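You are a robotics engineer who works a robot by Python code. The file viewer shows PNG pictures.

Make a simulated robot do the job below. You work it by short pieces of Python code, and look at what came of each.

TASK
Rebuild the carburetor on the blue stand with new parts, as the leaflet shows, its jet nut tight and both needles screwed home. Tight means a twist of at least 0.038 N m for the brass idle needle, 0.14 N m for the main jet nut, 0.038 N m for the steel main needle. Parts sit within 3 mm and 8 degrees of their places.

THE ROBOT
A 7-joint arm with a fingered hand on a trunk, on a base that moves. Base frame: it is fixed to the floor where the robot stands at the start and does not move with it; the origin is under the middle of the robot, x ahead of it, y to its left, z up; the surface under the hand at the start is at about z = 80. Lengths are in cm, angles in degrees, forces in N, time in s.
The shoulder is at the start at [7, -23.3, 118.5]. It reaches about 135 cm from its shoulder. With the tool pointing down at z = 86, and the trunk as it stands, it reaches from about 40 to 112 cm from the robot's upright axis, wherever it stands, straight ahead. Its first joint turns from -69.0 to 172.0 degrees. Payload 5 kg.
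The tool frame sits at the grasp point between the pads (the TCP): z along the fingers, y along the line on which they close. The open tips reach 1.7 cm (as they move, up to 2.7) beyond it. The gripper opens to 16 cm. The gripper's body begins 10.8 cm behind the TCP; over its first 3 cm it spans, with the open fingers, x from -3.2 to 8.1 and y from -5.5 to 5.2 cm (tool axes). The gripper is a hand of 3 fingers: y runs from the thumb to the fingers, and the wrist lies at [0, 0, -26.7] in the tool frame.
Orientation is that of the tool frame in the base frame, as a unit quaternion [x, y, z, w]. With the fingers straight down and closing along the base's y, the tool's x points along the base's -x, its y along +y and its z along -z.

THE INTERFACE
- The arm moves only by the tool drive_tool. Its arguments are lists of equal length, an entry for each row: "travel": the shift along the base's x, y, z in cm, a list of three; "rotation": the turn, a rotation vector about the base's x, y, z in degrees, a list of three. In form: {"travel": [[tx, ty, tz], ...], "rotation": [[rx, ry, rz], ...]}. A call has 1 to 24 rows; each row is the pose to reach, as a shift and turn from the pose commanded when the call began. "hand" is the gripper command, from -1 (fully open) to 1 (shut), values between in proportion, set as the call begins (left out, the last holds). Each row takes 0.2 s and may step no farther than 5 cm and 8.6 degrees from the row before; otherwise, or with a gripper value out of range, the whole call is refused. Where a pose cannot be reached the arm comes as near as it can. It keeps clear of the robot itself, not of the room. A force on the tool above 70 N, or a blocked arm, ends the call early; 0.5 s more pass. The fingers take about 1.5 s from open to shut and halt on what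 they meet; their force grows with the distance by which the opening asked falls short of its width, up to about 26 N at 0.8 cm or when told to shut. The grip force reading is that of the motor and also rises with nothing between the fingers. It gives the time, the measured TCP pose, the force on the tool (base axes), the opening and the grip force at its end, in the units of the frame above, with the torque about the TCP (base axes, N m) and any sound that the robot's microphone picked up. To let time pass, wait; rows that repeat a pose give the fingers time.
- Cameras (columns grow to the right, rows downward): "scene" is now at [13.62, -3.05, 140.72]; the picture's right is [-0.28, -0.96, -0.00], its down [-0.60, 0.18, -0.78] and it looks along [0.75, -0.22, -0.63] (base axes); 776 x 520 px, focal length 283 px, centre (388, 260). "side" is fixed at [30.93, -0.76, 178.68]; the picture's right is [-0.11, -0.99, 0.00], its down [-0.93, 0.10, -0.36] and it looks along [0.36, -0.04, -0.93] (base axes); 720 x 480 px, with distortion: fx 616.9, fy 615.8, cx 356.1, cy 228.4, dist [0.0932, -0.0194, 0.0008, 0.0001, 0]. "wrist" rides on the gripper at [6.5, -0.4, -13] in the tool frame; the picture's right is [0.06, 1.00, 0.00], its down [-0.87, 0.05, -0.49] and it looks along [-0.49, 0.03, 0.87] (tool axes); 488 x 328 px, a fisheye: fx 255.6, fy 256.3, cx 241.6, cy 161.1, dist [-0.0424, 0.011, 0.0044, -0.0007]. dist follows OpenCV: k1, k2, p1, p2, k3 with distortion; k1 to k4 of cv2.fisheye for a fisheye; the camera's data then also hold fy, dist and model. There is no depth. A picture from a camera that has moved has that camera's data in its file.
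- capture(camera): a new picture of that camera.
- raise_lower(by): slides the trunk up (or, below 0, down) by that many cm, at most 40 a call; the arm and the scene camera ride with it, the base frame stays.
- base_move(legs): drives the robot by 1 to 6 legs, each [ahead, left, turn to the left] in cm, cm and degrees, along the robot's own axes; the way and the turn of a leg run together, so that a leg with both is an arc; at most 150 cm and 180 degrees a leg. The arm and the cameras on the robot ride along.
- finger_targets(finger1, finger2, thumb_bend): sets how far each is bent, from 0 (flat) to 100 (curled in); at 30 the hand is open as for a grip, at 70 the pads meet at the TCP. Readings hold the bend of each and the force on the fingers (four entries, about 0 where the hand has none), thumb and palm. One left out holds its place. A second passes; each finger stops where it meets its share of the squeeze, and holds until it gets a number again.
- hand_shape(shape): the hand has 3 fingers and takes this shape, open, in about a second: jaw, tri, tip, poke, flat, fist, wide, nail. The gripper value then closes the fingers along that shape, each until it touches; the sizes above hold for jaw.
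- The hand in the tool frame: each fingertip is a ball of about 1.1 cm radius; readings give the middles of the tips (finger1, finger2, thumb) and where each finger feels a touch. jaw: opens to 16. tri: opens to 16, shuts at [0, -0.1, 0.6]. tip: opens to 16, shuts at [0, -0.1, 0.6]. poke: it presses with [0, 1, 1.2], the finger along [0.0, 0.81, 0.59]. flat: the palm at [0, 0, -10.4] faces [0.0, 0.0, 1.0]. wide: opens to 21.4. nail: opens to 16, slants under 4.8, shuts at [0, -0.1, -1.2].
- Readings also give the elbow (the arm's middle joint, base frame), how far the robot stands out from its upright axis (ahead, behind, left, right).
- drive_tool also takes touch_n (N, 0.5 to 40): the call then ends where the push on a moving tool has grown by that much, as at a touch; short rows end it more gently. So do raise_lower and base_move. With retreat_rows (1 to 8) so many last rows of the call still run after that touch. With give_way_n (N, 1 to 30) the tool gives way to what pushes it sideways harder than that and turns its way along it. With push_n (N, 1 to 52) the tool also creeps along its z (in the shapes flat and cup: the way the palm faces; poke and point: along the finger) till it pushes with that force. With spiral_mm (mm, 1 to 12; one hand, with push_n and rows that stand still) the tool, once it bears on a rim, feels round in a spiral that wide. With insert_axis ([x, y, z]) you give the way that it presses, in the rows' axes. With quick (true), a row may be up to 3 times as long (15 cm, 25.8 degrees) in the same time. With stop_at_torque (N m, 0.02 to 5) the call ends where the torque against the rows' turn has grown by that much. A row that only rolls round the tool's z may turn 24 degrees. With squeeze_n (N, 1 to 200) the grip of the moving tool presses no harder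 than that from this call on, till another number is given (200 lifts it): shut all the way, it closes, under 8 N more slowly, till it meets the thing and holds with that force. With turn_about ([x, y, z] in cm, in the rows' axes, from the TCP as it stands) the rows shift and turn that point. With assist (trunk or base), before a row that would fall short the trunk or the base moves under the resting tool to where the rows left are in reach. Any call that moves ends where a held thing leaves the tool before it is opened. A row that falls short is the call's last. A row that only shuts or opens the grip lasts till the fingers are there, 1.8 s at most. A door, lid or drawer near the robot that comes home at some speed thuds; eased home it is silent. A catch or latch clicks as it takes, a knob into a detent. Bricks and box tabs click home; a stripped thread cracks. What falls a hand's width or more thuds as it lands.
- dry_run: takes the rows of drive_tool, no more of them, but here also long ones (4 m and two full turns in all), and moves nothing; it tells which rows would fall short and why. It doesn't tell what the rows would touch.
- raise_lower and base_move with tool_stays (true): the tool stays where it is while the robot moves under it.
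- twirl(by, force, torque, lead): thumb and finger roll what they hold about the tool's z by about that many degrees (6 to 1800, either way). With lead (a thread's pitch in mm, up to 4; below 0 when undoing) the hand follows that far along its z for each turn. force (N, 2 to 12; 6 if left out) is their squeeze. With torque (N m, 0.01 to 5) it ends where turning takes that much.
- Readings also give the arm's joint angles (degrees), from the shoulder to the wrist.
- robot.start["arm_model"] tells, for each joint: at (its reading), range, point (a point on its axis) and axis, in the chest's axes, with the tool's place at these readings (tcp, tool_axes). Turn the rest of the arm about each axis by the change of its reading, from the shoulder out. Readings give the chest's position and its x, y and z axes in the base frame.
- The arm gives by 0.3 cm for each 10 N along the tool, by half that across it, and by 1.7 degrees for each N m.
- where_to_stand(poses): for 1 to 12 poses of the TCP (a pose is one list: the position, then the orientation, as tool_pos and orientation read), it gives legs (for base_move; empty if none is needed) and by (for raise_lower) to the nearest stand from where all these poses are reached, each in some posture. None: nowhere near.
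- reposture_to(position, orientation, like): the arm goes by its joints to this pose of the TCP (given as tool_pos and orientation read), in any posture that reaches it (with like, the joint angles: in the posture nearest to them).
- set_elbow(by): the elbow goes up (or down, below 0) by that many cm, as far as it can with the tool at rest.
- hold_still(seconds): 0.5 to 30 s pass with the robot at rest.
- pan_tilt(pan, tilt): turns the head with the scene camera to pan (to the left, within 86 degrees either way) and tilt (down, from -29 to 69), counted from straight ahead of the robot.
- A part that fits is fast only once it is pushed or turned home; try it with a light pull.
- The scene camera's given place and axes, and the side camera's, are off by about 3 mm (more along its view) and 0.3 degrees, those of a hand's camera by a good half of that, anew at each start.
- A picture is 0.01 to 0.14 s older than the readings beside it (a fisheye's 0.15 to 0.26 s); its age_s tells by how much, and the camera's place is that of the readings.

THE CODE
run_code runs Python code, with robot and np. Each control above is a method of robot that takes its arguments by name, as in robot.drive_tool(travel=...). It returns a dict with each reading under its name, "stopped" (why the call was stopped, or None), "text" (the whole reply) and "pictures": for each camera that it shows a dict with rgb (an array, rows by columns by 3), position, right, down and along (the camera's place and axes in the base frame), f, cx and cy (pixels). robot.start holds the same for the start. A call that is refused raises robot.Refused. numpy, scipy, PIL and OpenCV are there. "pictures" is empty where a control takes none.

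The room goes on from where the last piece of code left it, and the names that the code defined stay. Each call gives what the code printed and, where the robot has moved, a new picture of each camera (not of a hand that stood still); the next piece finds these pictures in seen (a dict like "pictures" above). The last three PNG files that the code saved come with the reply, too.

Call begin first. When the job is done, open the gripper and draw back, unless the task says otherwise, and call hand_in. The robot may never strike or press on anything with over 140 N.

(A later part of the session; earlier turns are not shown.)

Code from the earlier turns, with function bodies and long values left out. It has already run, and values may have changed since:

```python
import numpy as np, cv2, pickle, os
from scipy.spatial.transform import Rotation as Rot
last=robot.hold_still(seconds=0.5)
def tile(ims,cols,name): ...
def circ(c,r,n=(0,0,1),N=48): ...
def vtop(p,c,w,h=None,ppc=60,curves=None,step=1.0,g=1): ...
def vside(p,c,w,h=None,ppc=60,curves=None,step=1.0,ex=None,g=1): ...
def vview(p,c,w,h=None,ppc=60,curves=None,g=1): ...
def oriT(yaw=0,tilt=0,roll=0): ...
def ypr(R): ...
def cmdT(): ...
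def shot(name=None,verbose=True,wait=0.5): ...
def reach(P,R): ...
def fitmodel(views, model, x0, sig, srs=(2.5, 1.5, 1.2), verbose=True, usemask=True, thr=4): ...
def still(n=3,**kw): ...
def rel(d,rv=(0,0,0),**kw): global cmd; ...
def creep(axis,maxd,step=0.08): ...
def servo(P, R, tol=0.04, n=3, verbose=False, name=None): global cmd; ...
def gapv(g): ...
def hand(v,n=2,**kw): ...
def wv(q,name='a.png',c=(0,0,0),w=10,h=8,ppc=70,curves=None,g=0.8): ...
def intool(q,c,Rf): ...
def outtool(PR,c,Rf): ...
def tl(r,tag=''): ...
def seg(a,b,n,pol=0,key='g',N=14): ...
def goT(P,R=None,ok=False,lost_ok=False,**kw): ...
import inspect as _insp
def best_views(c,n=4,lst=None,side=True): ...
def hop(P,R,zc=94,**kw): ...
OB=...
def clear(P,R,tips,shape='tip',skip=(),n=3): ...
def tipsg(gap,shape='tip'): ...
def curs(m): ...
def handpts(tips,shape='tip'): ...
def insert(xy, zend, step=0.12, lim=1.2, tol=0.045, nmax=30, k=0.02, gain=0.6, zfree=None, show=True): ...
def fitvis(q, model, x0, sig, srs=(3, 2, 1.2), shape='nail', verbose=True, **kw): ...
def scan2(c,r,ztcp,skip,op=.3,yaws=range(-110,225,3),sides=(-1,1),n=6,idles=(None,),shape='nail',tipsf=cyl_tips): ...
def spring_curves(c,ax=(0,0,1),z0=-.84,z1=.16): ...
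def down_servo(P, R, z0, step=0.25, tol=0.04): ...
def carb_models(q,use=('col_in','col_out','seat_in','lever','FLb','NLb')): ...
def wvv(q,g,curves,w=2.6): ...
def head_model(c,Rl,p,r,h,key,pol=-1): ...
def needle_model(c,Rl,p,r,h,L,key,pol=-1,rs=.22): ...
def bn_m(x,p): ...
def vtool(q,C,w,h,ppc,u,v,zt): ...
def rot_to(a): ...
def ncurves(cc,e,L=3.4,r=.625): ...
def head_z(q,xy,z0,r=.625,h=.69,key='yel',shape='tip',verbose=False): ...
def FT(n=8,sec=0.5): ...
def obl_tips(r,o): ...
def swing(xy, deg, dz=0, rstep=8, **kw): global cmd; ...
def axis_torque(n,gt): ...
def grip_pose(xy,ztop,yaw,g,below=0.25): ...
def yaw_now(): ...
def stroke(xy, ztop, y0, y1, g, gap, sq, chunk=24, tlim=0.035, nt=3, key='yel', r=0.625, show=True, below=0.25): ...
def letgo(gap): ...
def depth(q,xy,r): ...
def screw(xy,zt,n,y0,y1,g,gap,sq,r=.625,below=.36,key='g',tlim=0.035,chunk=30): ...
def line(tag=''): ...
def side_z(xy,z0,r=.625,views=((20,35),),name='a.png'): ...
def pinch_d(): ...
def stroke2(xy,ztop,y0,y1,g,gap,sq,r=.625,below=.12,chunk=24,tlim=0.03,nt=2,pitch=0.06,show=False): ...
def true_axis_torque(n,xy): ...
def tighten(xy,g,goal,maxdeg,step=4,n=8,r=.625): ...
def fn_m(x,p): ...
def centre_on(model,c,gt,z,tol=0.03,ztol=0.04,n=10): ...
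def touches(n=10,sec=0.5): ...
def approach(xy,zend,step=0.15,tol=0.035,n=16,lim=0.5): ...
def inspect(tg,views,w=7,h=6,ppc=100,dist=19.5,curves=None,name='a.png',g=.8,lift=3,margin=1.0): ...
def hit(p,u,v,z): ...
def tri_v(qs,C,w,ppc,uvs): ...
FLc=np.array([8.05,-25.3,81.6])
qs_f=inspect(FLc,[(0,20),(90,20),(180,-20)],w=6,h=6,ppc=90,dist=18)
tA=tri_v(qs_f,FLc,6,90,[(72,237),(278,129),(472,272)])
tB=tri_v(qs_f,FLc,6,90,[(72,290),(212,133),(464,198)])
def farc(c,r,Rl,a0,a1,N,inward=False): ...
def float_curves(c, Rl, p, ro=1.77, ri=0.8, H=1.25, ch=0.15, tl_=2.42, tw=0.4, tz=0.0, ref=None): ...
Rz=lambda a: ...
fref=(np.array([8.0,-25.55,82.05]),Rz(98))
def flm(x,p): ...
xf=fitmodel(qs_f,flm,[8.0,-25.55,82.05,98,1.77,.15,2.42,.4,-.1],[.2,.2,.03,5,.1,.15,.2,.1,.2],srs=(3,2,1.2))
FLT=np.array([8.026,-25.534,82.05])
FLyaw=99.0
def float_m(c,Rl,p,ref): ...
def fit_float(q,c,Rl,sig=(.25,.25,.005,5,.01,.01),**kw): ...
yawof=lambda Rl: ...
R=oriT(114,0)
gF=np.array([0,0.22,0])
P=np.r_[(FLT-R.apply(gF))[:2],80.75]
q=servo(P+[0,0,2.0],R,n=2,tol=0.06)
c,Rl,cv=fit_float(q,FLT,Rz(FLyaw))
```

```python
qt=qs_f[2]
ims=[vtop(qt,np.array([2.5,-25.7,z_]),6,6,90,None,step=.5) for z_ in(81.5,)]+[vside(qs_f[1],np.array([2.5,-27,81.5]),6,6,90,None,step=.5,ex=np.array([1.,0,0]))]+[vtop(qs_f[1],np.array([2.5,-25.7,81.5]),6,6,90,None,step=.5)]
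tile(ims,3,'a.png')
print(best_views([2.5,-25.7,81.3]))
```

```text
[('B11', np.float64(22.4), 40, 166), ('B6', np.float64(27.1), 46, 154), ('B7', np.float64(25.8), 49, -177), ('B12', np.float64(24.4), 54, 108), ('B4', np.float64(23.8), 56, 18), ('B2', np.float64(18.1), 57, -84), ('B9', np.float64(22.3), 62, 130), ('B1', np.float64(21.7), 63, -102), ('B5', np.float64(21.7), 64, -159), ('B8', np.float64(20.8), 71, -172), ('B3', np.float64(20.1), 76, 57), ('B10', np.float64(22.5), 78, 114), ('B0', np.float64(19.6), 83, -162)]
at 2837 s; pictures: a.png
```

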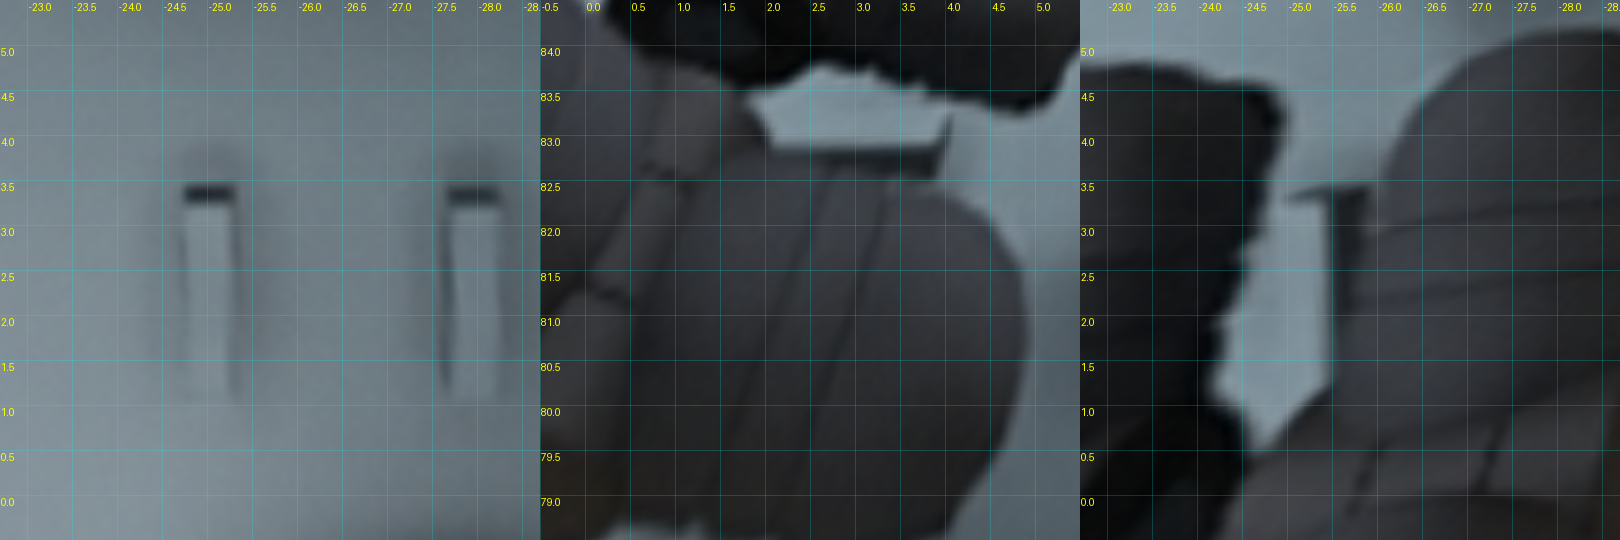

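```python
for i,yy in((2,-25.0),(3,-27.95)):
    for j,xx in enumerate((1.3,2.15,3.0)): OB[f'rail{i}{j}']=(xx,yy,0.4,81.45)
for yaw in(99,105,110,114,120,130):
    R=oriT(yaw,0); P=np.r_[(FLT-R.apply(gF))[:2],80.75]
    print(yaw,clear(P,R,last['fingertips'],'nail',skip=('float','ftab'),n=2),clear(P,R,tipsg(2.7,'nail'),'nail',skip=('float','ftab'),n=2))
H=handpts(last['fingertips'],'nail'); print((80.75-H[:,2]-H[:,3]).round(2)[:15])
```

```text
99 [(-0.24, 'rail22', 'f2'), (-0.21, 'rail21', 'f2')] [(-0.15, 'rail22', 'f2'), (-0.05, 'rail32', 'f1')]
105 [(-0.25, 'rail22', 'f2'), (-0.19, 'rail21', 'f2')] [(-0.15, 'rail22', 'f2'), (0.06, 'rail32', 'f1')]
110 [(-0.18, 'rail22', 'f2'), (-0.04, 'rail21', 'f2')] [(-0.1, 'rail22', 'f2'), (0.2, 'rail21', 'f2')]
114 [(-0.02, 'rail22', 'f2'), (0.18, 'rail21', 'f2')] [(0.03, 'rail22', 'f2'), (0.34, 'rail21', 'f2')]
120 [(0.03, 'rail32', 'f2'), (0.14, 'rail31', 'f2')] [(0.34, 'rail22', 'f2'), (0.34, 'rail32', 'f2')]
130 [(-0.23, 'rail32', 'f2'), (-0.05, 'rail31', 'f2')] [(-0.02, 'rail32', 'f2'), (0.42, 'rail31', 'f2')]
[81.02 81.11 81.19 81.27 81.32 81.35 81.34 82.14 82.99 83.84 84.69 85.54 80.88 80.88 80.88]
at 2837 s; pictures: none, as the robot has not moved
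```

```python
hand(gapv(3.5),4,squeeze_n=4)
R=oriT(118,0); P=np.r_[(FLT-R.apply(gF))[:2],80.75]; print(clear(P,R,last['fingertips'],'nail',skip=('float','ftab')))
goT(P+[0,0,2.0],R)
def float_centre(zt,n=5,tol=0.04):
    for i in range(n):
        q=shot(verbose=False); c,Rl,cv=fit_float(q,FLT,Rz(FLyaw),verbose=False); ct=intool(q,c,Rl)[0]
        e=R.apply([ct[0]-gF[0],ct[1]-gF[1],0]); e[2]=zt-q['true'][0][2]; print('  ',ct.round(2),'dz',e[2].round(2),q['nf'])
        if np.abs(e[:2]).max()<tol and abs(e[2])<0.08: break
        rel(e*0.75)
    return q,cv
q,cv=float_centre(82.6)
h_=creep((0,0,-1),1.2,0.2); tl(last)
if not h_:
    q,cv=float_centre(q['true'][0][2]-1.2,n=3)
    h_=creep((0,0,-1),0.9,0.07); tl(last)
q=shot(verbose=False); c,Rl,cv=fit_float(q,FLT,Rz(FLyaw)); print(q['true'][0],c,yawof(Rl),intool(q,c,Rl)[0],q['nf'])
wv(q,'a.png',c=(0,0,-1),w=9,h=7,ppc=100,curves=cv);
```

```text
[(0.22, 'rail22', 'f2'), (0.37, 'rail32', 'f2'), (0.48, 'rail21', 'f2')]
   [0.03 0.26 0.73] dz -0.18 11
   [0.04 0.18 0.65] dz -0.09 11
   [0.05 0.26 0.52] dz 0.03 15
   [-0.02  0.23  0.53] dz 0.02 11
 t 2844.7 z 81.35 gap 3.5 gf 0.1 ff [0.0, 0.1, 0.1] touch None 
   [-0.    0.3  -0.67] dz 0.01 9
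   [ 0.02  0.22 -0.67] dz 0.0 10
 t 2850.5 z 80.68 gap 3.5 gf 0.1 ff [0.9, 0.2, 0.1] touch [[1.79, 2.14, -0.05], None, None] 
  fit [  8.007 -25.57   82.049   0.932  -0.     -0.   ] n 39 med 0.08
[  8.141 -25.591  80.727] [  8.007 -25.57   82.049] 99.93201041187982 [-0.086  0.108 -1.322] 6
at 2851 s; pictures: scene, wrist, side, a.png
```

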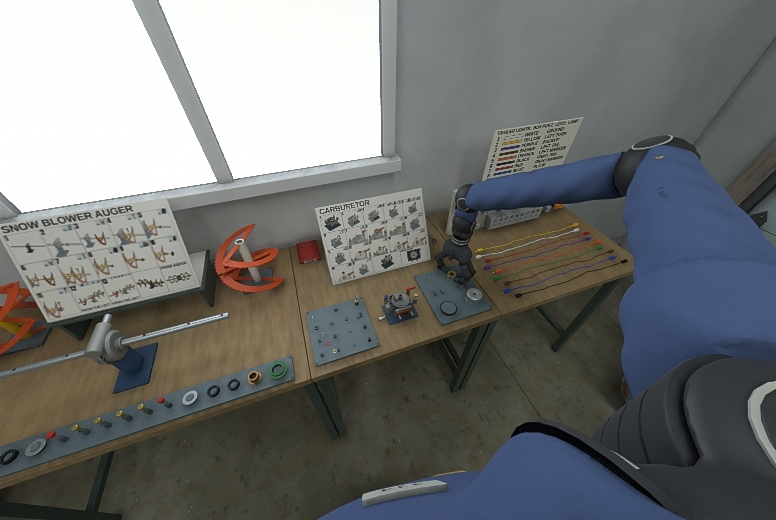

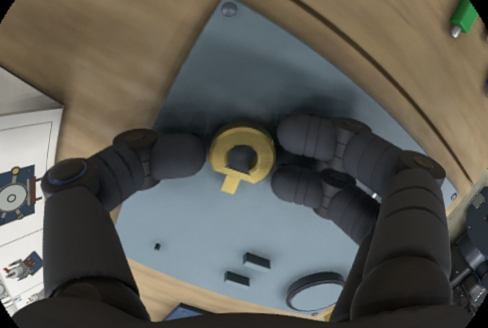

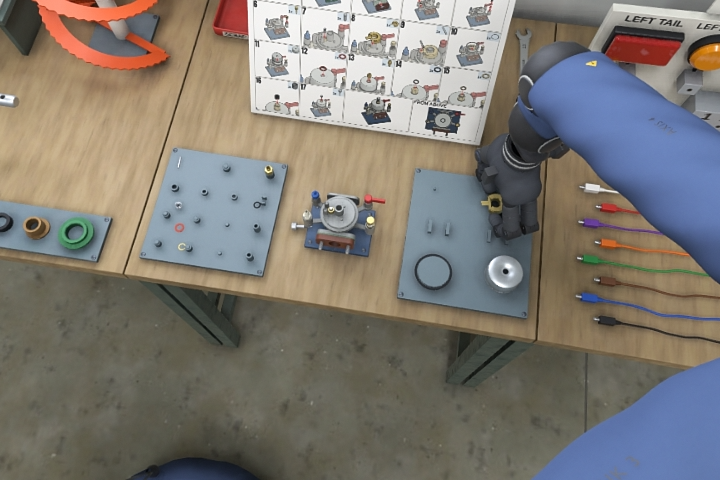

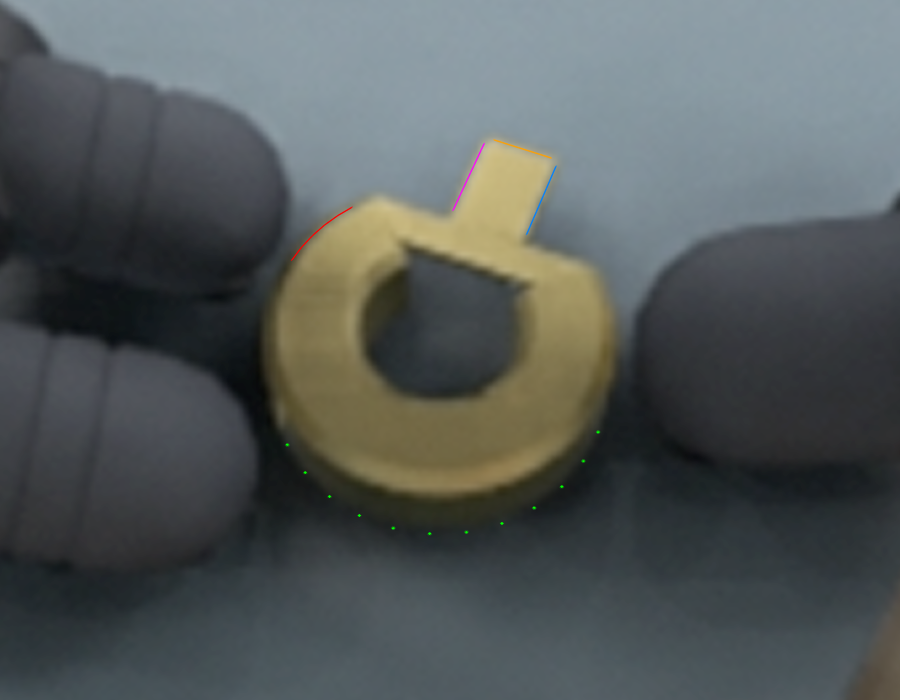

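```python
rel(R.apply([-0.07,-0.08,0])); tl(last)
r=still(4,push_n=2.0); tl(r)
r=still(9,push_n=2.0,hand=1,squeeze_n=5); tl(r); print(r['fingertips'])
q=shot(verbose=False); c,Rl,cv=fit_float(q,FLT,Rz(FLyaw),sig=(.25,.25,.005,5,3,3)); print(c,yawof(Rl),intool(q,c,Rl)[0])
GT=intool(q,c,Rl); im0=wv(q,None,c=(0,0,-1),w=7,h=7,ppc=100,curves=cv)
for i in range(5): r=rel((0,0,0.2)); 
tl(last); q=shot(verbose=False); c,Rl=outtool(q['true'],*GT); c,Rl,cv=fit_float(q,c,Rl,sig=(.25,.25,.05,5,5,5)); print(c,yawof(Rl),intool(q,c,Rl)[0],Rl.apply([0,0,1]))
tile([im0,wv(q,None,c=(0,0,-1),w=7,h=7,ppc=100,curves=cv)],2,'a.png')
```

```text
t 2851.6 z 80.77 gap 3.58 gf 0.1 ff [0.9, 0.9, 0.1] touch [[1.76, 2.13, -0.12], [-1.2, 2.2, -0.14], None] 
 t 2852.5 z 80.78 gap 3.52 gf 0.1 ff [2.3, 0.1, 0.0] touch [[1.7, 2.24, -0.05], None, None] 
 t 2854.7 z 80.76 gap 2.73 gf 4.7 ff [3.5, 2.8, 4.2] touch [[1.19, 1.69, -0.57], [-1.09, 1.72, -1.02], [0.2, -1.62, -1.27]] 
[[1.56, 2.29, -1.21], [-1.49, 2.37, -1.19], [0.01, -2.62, -1.41]]
  fit [  8.034 -25.403  82.05   -0.317  -1.614  -1.283] n 43 med 0.07
[  8.034 -25.403  82.05 ] 98.66702014406965 [-0.041  0.158 -1.347]
 t 2857.7 z 81.65 gap 2.69 gf 4.9 ff [1.9, 2.2, 3.7] touch [[0.84, 1.49, -1.09], [-0.94, 1.61, -1.22], [0.27, -1.63, -1.4]] 
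  fit [  8.01  -25.384  82.745  -1.752   5.1     2.381] n 52 med 0.08
[  8.01  -25.384  82.745] 96.9473626026141 [-0.066  0.228 -1.103] [ 0.018 -0.062  0.998]
at 2858 s; pictures: scene, wrist, side, a.png
```

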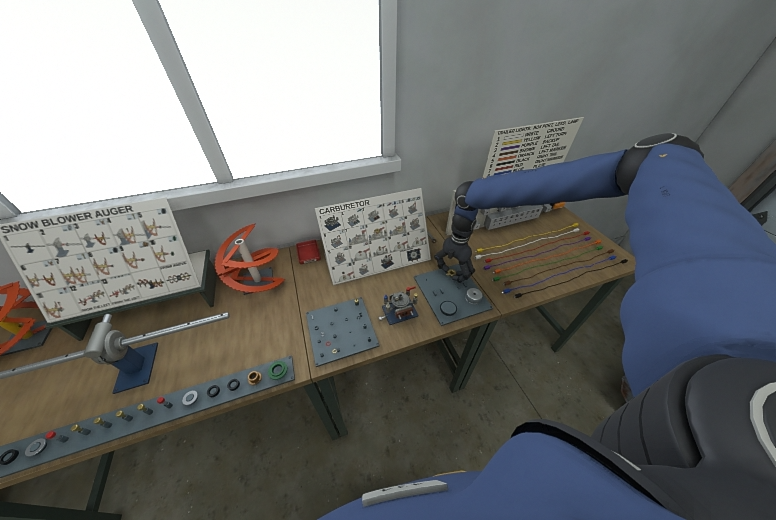

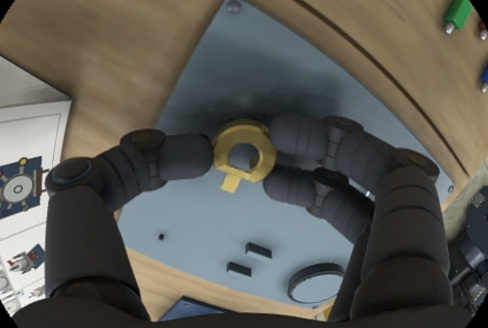

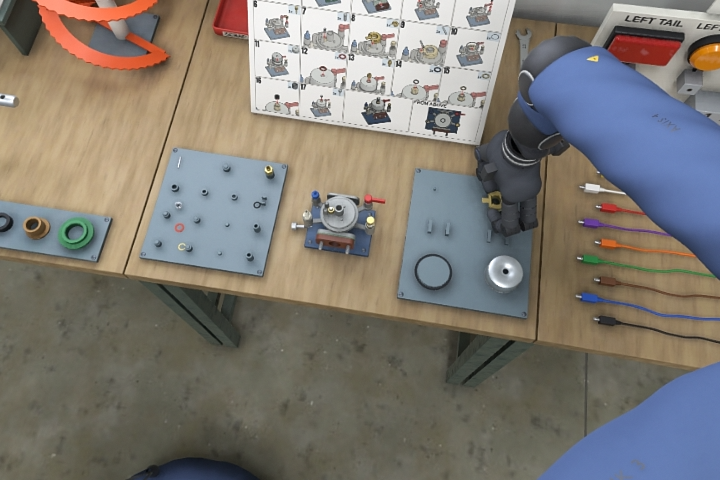

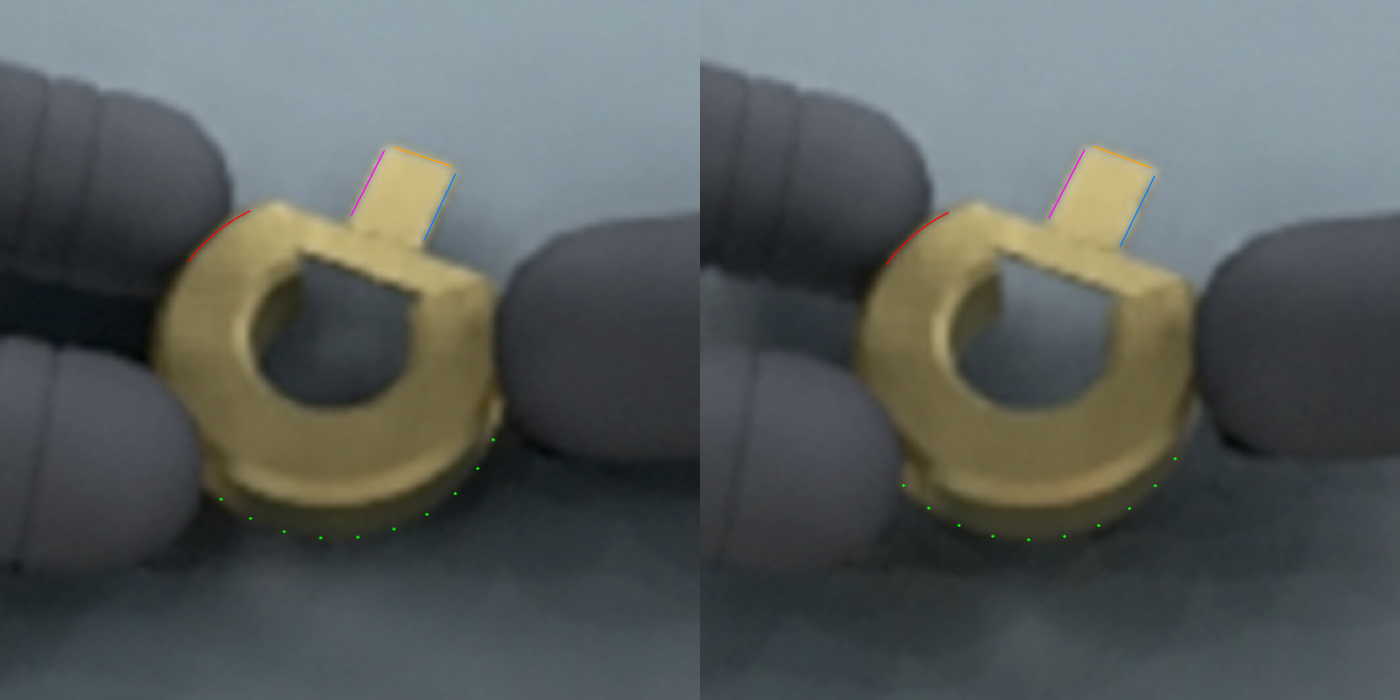

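```python
for k in('float','ftab'): OB.pop(k)
P_,R_=q['true']; c0=P_+R_.apply([-0.04,0.17,-1.33]); 
c,Rl,cv=fit_float(q,c0,Rz(98.7),sig=(.25,.25,.002,5,.01,.01)); GT=intool(q,c,Rl); print(c,yawof(Rl),GT[0]); GT0=GT
def fl_in(q,**kw):
    c,Rl=outtool(q['true'],*GT); c,Rl,cv=fit_float(q,c,Rl,sig=(.15,.15,.002,4,.01,.01),verbose=False,**kw); g=intool(q,c,Rl)
    print('  float',c.round(2),'yaw',round(yawof(Rl),1),'in tool',g[0].round(2),'dyaw',(Rl*(outtool(q['true'],*GT0)[1]).inv()).as_rotvec(degrees=True).round(1)); return c,Rl,cv,g
CA=np.array([-0.326,-0.039])
Rf=Rz(90)*GT[1].inv(); print(ypr(Rf) if 0 else Rf.as_rotvec(degrees=True),Rf.apply([0,0,1]))
cw=np.r_[CA,89.5+1.23+1.0]; P=cw-Rf.apply(GT[0]); print(P,reach(P,Rf),clear(P-[0,0,2.7],Rf,last['fingertips'],'nail'))
p0=cmdT()[0]; goT(np.r_[p0[:2],93.5],step=1.0); goT(np.r_[P[:2],93.5],Rf,step=2.0); tl(last)
goT(P,Rf,step=0.7); q=shot(verbose=False); c,Rl,cv,g=fl_in(q); print(q['nf'])
posts=[seg([x_,1.7,89.5],[x_,2.5,89.5],[1,0,0])[0] for x_ in(-1.13,-0.83,0.15,0.45)]
wv(q,'a.png',c=(0,0,0),w=9,h=8,ppc=110,curves=cv+[circ([*CA,89.5],.7),circ([*CA,89.5],.475)]+posts);
```

```text
fit [  8.088 -25.42   82.972  -0.264  -0.     -0.   ] n 51 med 0.09
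[  8.088 -25.42   82.972] 98.43613732246907 [ 0.002  0.176 -1.33 ]
[-146.909  103.824    0.194] [-0.001  0.003 -1.   ]
[-0.162  0.026 90.4  ] (array([  88.,   47., -110.,  109.,  -70.,   -8.,  -49.]), np.True_, np.float64(14.3)) [(0.36, 'plate', 'f2'), (0.61, 'rim', 'f2'), (0.85, 'post2', 'th')]
 t 2864.3 z 93.48 gap 2.61 gf 4.7 ff [2.0, 2.2, 3.8] touch [[0.84, 1.59, -0.86], [-0.9, 1.63, -1.04], [0.37, -1.59, -1.3]] 
  float [-0.33 -0.05 91.71] yaw 87.9 in tool [-0.02  0.17 -1.33] dyaw [-0.   0.  -2.2]
31
at 2866 s; pictures: scene, wrist, side, a.png
```

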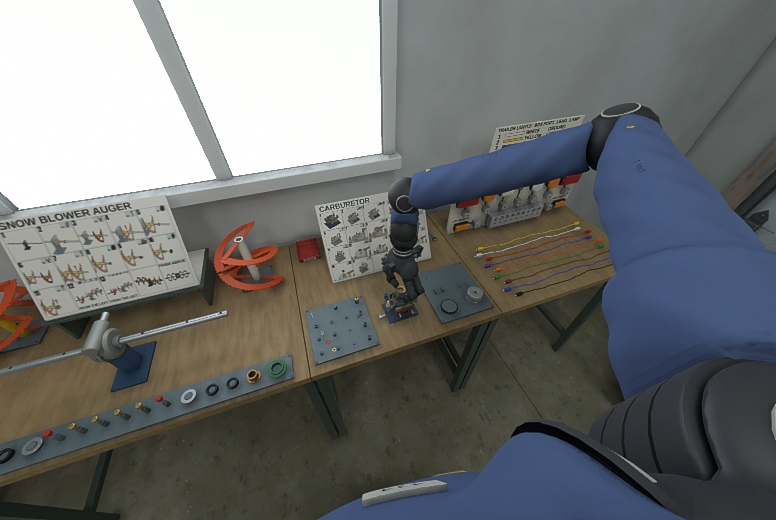

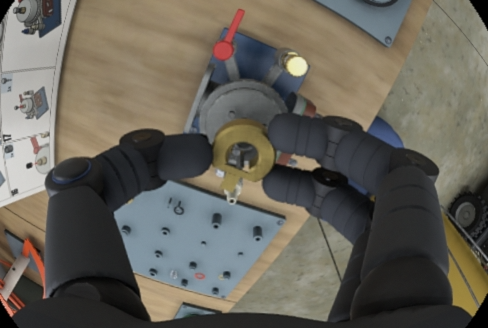

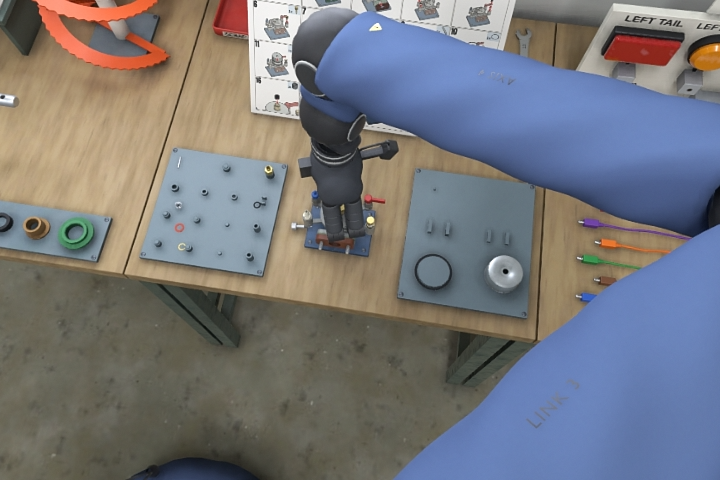

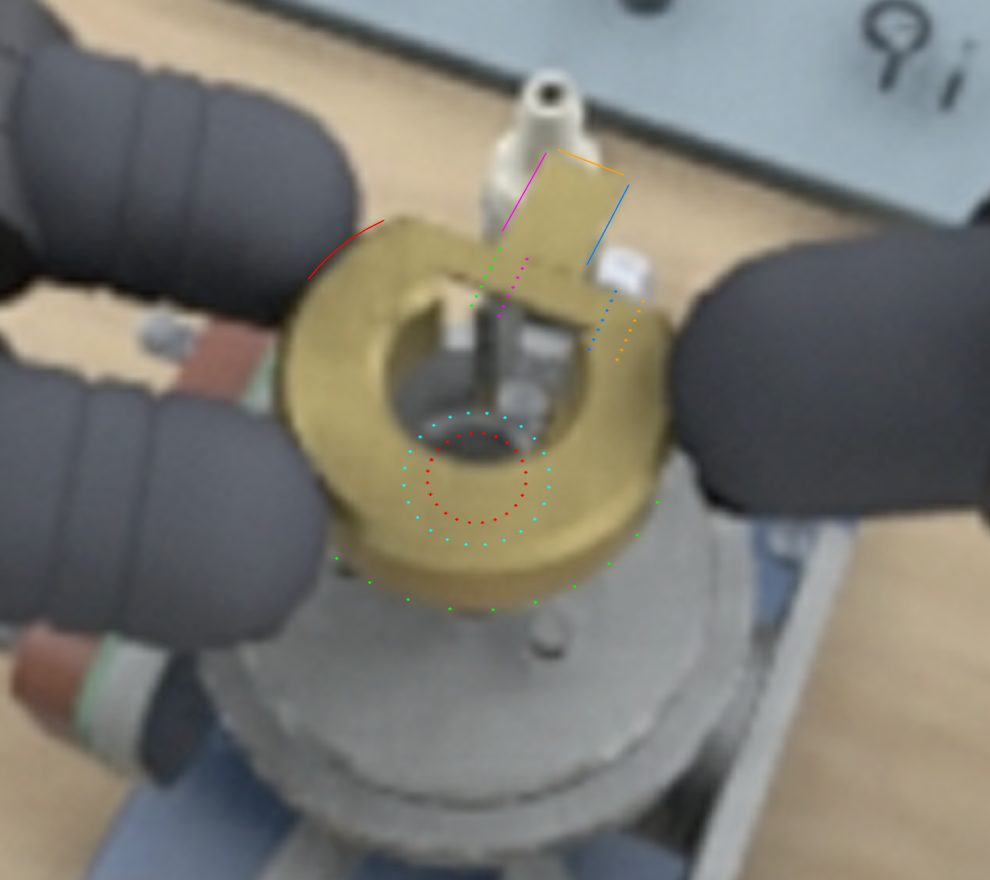

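```python
def flcv(q,g):
    c,Rl=outtool(q['true'],*g); X=lambda a,b,z=-.12:c+Rl.apply([a,b,z])
    return curs(float_m(c,Rl,q,(c,Rl)))+[circ(c,0.86),circ(c,1.62),np.linspace(X(.72,-.6),X(.72,.6),9),np.linspace(X(1.2,-1.1),X(1.2,1.1),13)]
tl(last); print(last['fingertips'])
q=shot(verbose=False)
tile([wv(qs_prev,None,c=(0,0,-1),w=6,h=6,ppc=120,curves=flcv(qs_prev,GT0)) for qs_prev in(q,)]+[wv(q,None,c=(0,0,-1),w=6,h=6,ppc=120)],2,'a.png')
```

```text
t 2866.2 z 90.44 gap 2.61 gf 4.8 ff [2.0, 2.1, 3.7] touch [[0.93, 1.63, -0.89], [-1.04, 1.54, -1.12], [0.21, -1.6, -1.23]] 
[[1.56, 2.29, -1.21], [-1.49, 2.37, -1.19], [-0.03, -2.68, -1.29]]
at 2867 s; pictures: scene, wrist, side, a.png
```

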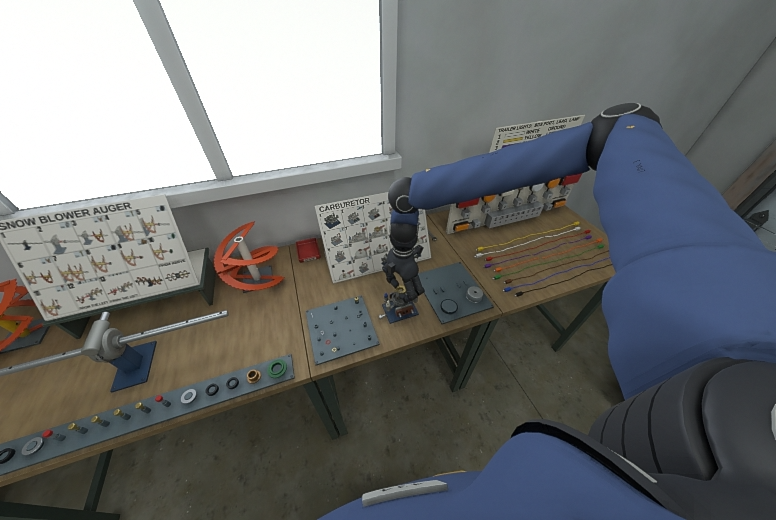

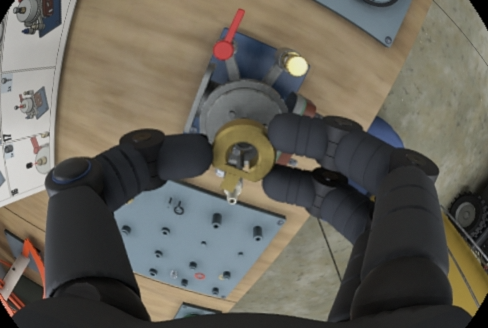

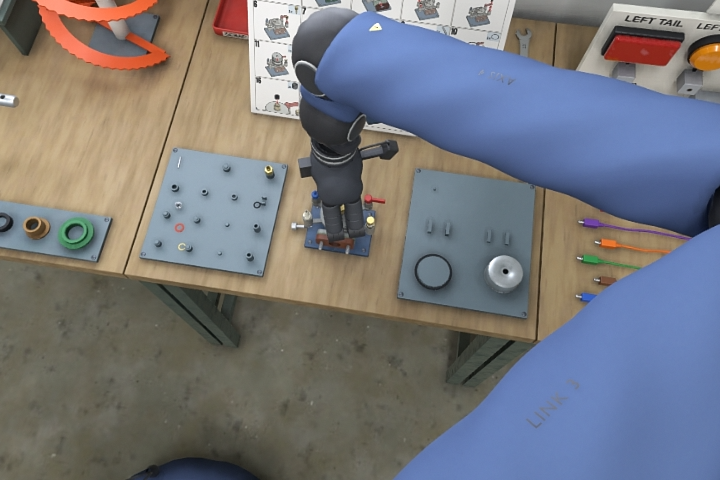

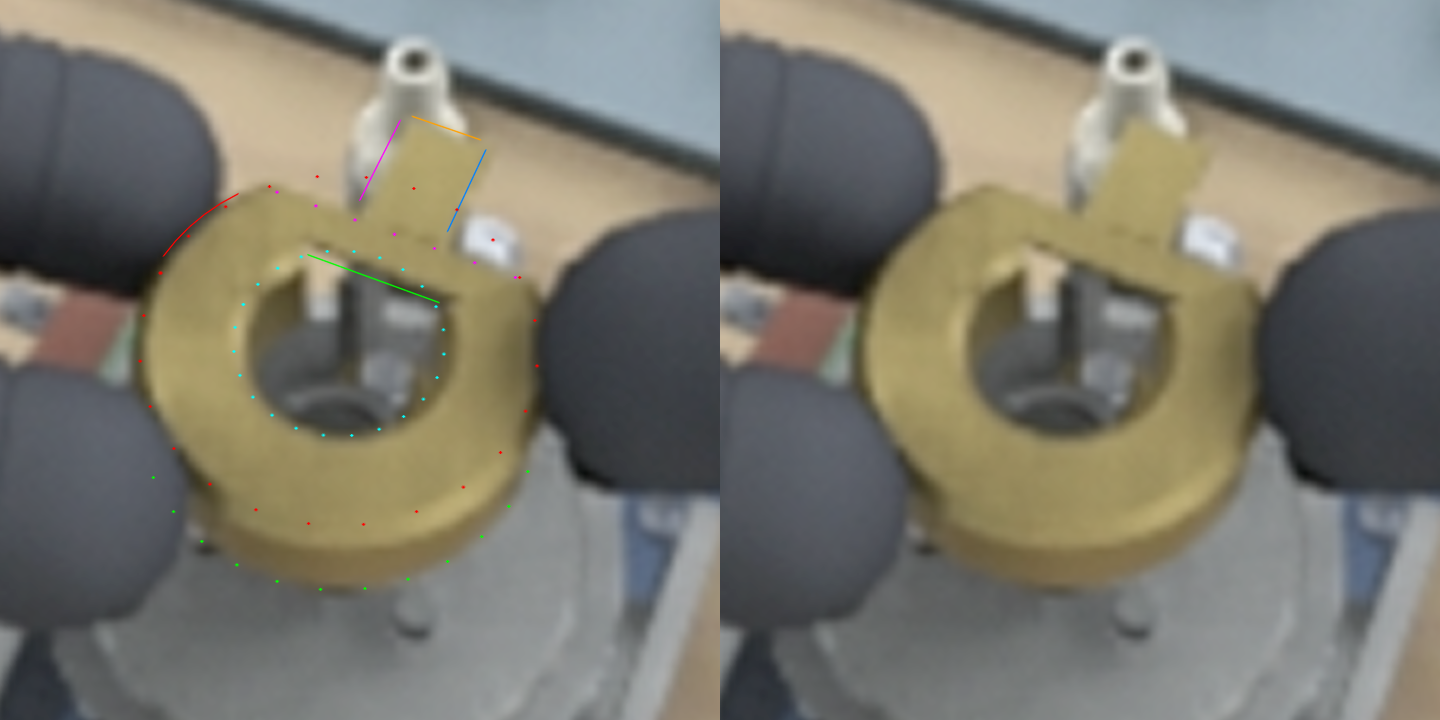

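```python
c,Rl=outtool(q['true'],*GT0); GT=intool(q,c+[0,-0.01,0],Rz(-1.5)*Rl); Rl=outtool(q['true'],*GT)[1]
turn=90-yawof(Rl); print(turn,Rl.apply([0,0,1])); rel((0,0,-0.5),(0,0,turn))
q,s=approach(CA,89.5+1.23+0.15); print(s)
q,s,hs=insert(CA,89.5+1.23-0.7,step=0.12,lim=1.0); print(s,hs)
c,Rl,cv,g=fl_in(q)
tile([wv(q,None,c=(-1,0,-1),w=6,h=6,ppc=120,curves=flcv(q,GT)+[circ([*CA,89.5],.7)]+posts),wv(q,None,c=(-1,0,-1),w=6,h=6,ppc=120)],2,'a.png')
```

```text
1.3569492626318862 [-0.005  0.002  1.   ]
0 e [-0.03  0.  ] z 90.99 F [ 0.3 -0.3 -0.1] [2.4 2.4 4.2] [[0.9, 1.5, -1.03], [-1.01, 1.65, -1.18], [0.17, -1.61, -1.43]]
touch
0 e [-0.04 -0.07] z 90.96 F [-0.  -0.1 -0.3] [1.4 2.5 3.2]   
1 e [ 0.06 -0.02] z 90.78 F [-0.  -0.2 -0.1] [1.4 2.4 2.9]   
2 e [-0.03 -0.04] z 90.73 F [ 0.4 -0.1 -0.3] [1.2 2.5 2.9]   
3 e [0.03 0.06] z 90.58 F [-1.1 -0.7  0. ] [2.1 2.4 2.2]   
4 e [0.   0.06] z 90.46 F [-0.4 -0.3 -0.3] [2.4 1.8 3. ]   
5 e [-0.1   0.03] z 90.29 F [-0.3 -0.1 -0.3] [2.2 1.6 3.3]   
6 e [0.04 0.01] z 90.26 F [-0.2 -0.4  0.4] [2.6 1.8 3.1]   
7 e [-0.02  0.01] z 90.14 F [-0.1  0.2 -0.3] [2.2 1.7 3.2]   
8 e [ 0.02 -0.06] z 90.06 F [ 0.4  0.  -0.3] [2.3 1.7 3.3]   
9 e [ 0.04 -0.03] z 90.01 F [-0.3 -0.5  0.1] [2.7 1.9 3.1]   
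end []
  float [-0.27 -0.05 90.01] yaw 88.8 in tool [ 0.    0.16 -1.33] dyaw [-0.   0.  -2.6]
at 2881 s; pictures: scene, wrist, side, a.png
```

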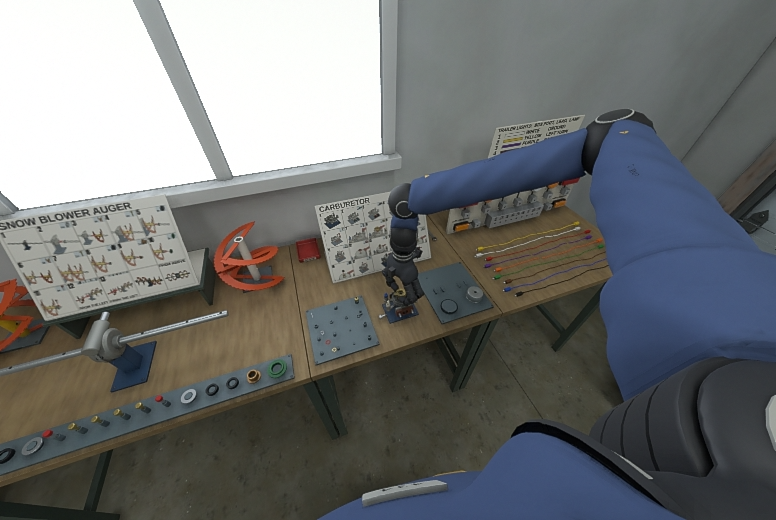

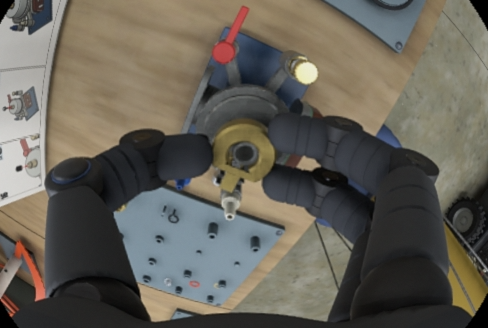

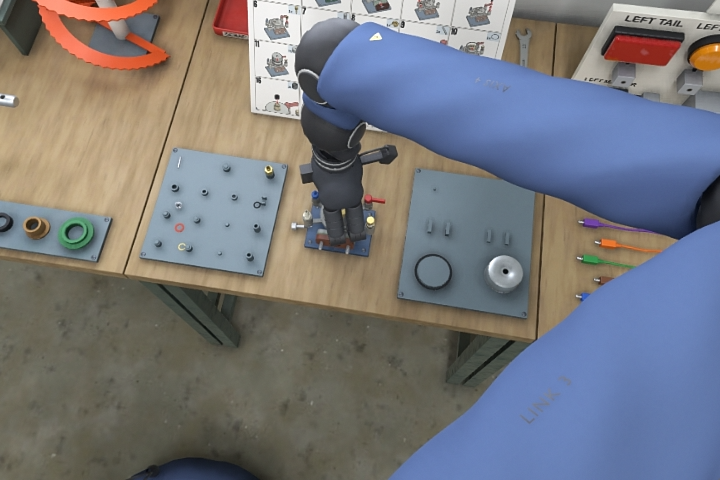

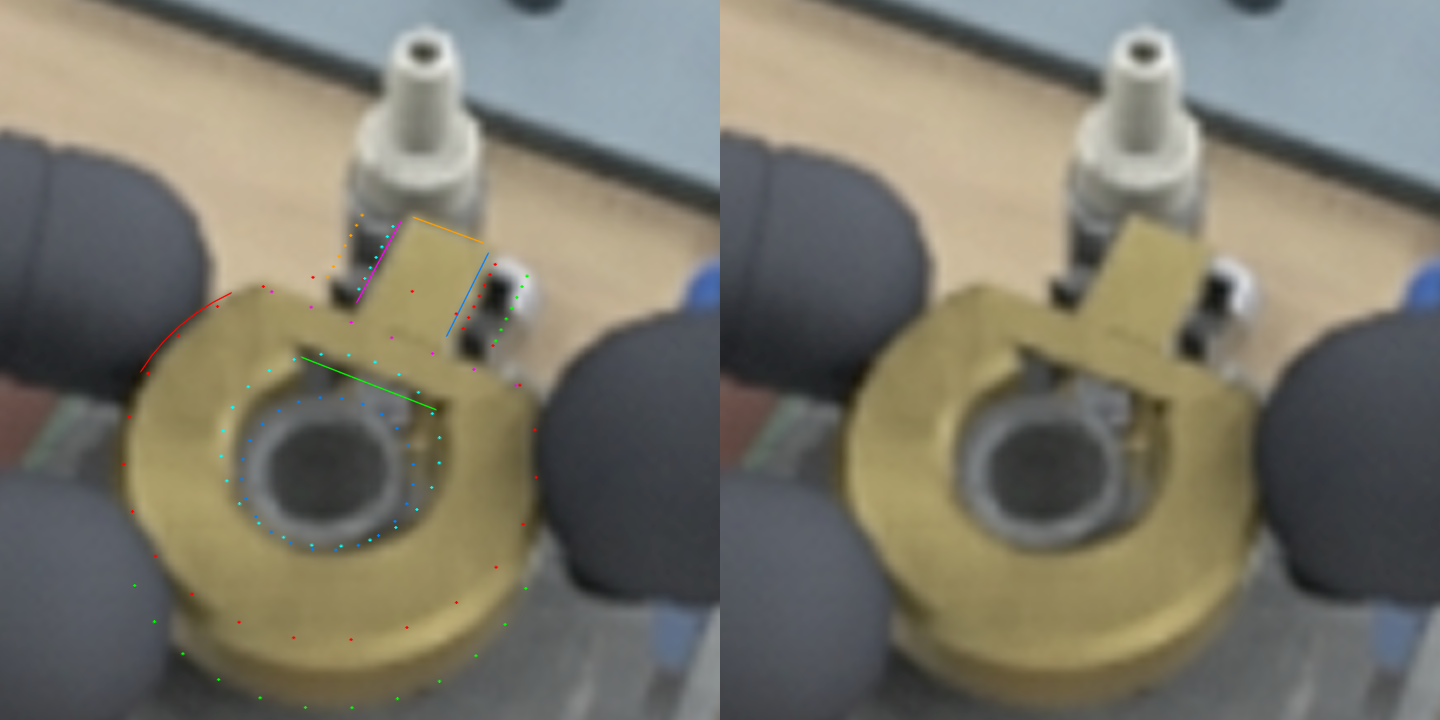

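```python
GT=(GT[0]+[0,-0.04,0],Rz(0)*GT[1]); rel((0,0,0),(0,0,0.8))
q,s,hs=insert(CA,89.3,step=0.1,lim=0.9); print(s,hs)
c,Rl,cv,g=fl_in(q)
tile([wv(q,None,c=(-1,0,-1),w=6,h=6,ppc=120,curves=flcv(q,GT)+[circ([*CA,89.5],.7)]+posts),wv(q,None,c=(-1,0,-1),w=6,h=6,ppc=120)],2,'a.png')
```

```text
0 e [ 0.02 -0.03] z 90.1 F [ 0.1 -0.3  0. ] [2.7 1.5 3.4]   
1 e [-0.02  0.04] z 90.02 F [-0.   0.1  0.3] [2.6 1.8 3.8]   
2 e [-0.02 -0.02] z 89.96 F [ 0.1 -0.1 -0.2] [2.5 1.8 3.7]   
3 e [ 0.   -0.08] z 89.79 F [ 0.1  0.1 -0.2] [1.8 2.7 3.8]   
4 e [-0.01  0.02] z 89.68 F [-0.2  0.2 -0.2] [1.7 2.7 3.8]   
5 e [0.03 0.04] z 89.63 F [-0.1 -0.3  0. ] [2.1 2.7 3.8]   
6 e [-0.01  0.04] z 89.47 F [ 0.  -0.1 -0.3] [1.9 2.6 3.7]   
7 e [ 0.   -0.02] z 89.4 F [-0.   0.2  0.1] [1.9 2.6 3.8]   
8 e [-0.05 -0.01] z 89.31 F [ 0.1  0.3 -0. ] [1.9 2.6 3.8]   
end []
  float [-0.4  -0.06 89.31] yaw 88.9 in tool [ 0.01  0.16 -1.33] dyaw [ 0.  -0.  -3.4]
at 2893 s; pictures: scene, wrist, side, a.png
```

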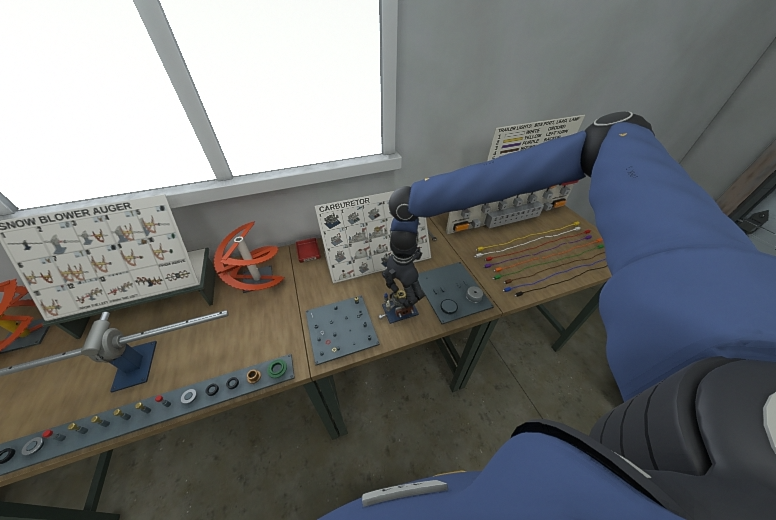

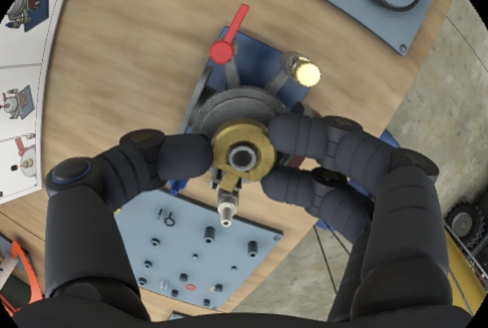

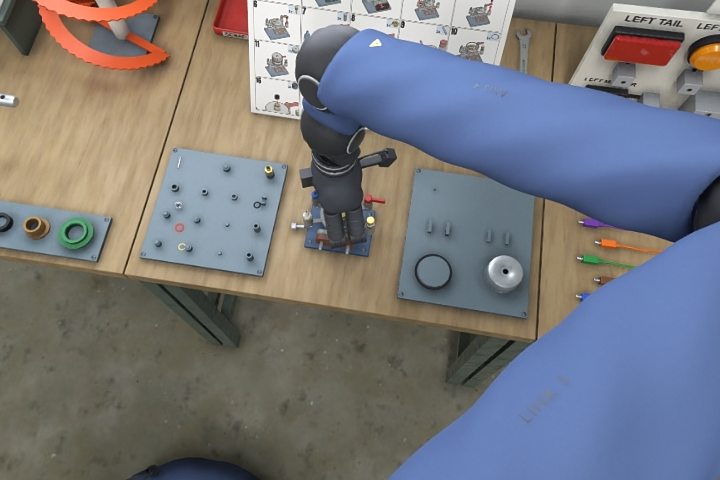

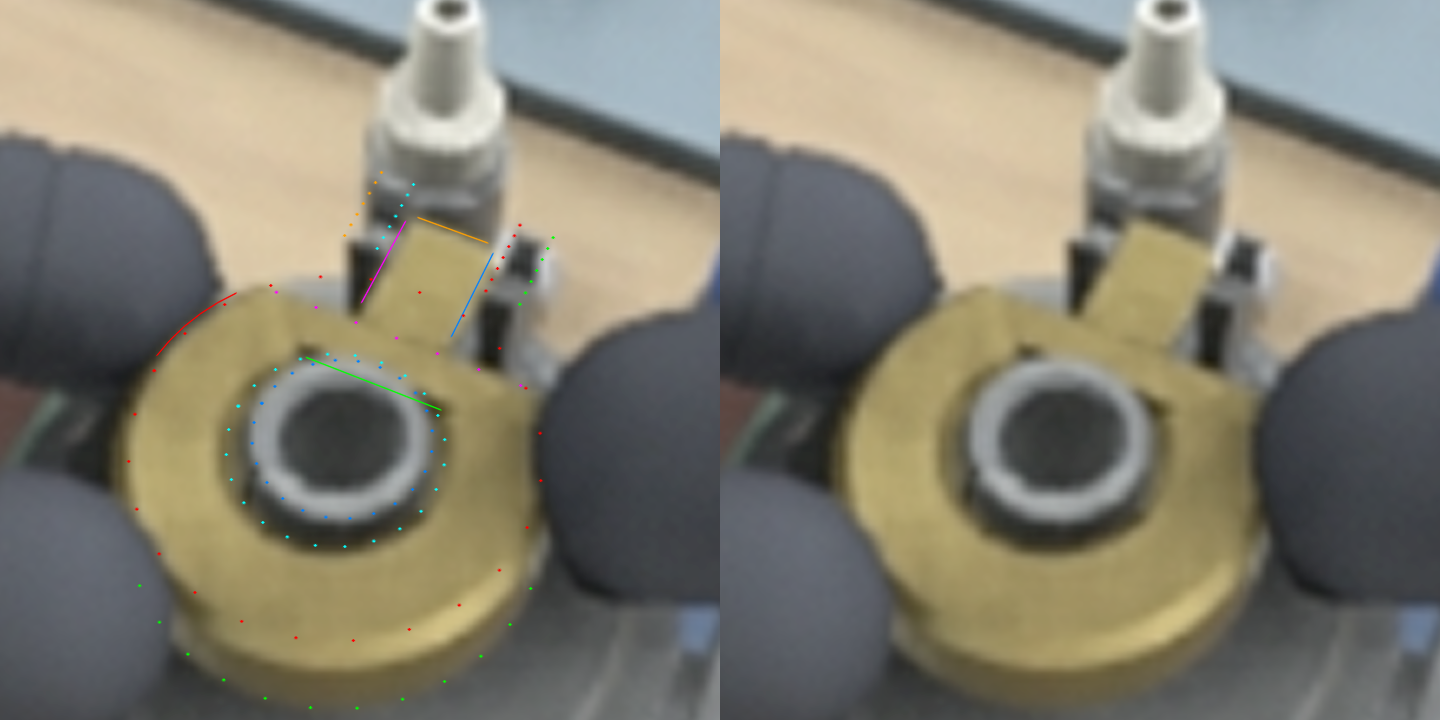

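```python
q,s,hs=insert(CA,88.6,step=0.06,lim=0.8); print(s,hs)
c,Rl,cv,g=fl_in(q); tl(last)
tile([wv(q,None,c=(-1,0,-1),w=6,h=6,ppc=120,curves=flcv(q,GT)+[circ([*CA,89.5],.7)]+posts),wv(q,None,c=(-1,0,-1),w=6,h=6,ppc=120)],2,'a.png')
```

```text
0 e [ 0.   -0.04] z 89.2 F [-0.2 -0.  -0.3] [1.9 2.6 3.8]   
1 e [ 0.04 -0.01] z 89.18 F [-0.2  0.5  0.9] [2.2 2.9 3.9]   
force []
  float [-0.3  -0.06 89.18] yaw 89.3 in tool [ 0.01  0.15 -1.33] dyaw [ 0.  -0.  -3.1]
 t 2895.5 z 87.9 gap 2.59 gf 5.5 ff [2.2, 2.9, 3.9] touch [[0.85, 1.61, -0.99], [-1.0, 1.5, -1.01], [0.09, -1.55, -1.28]] 
at 2896 s; pictures: scene, wrist, side, a.png
```

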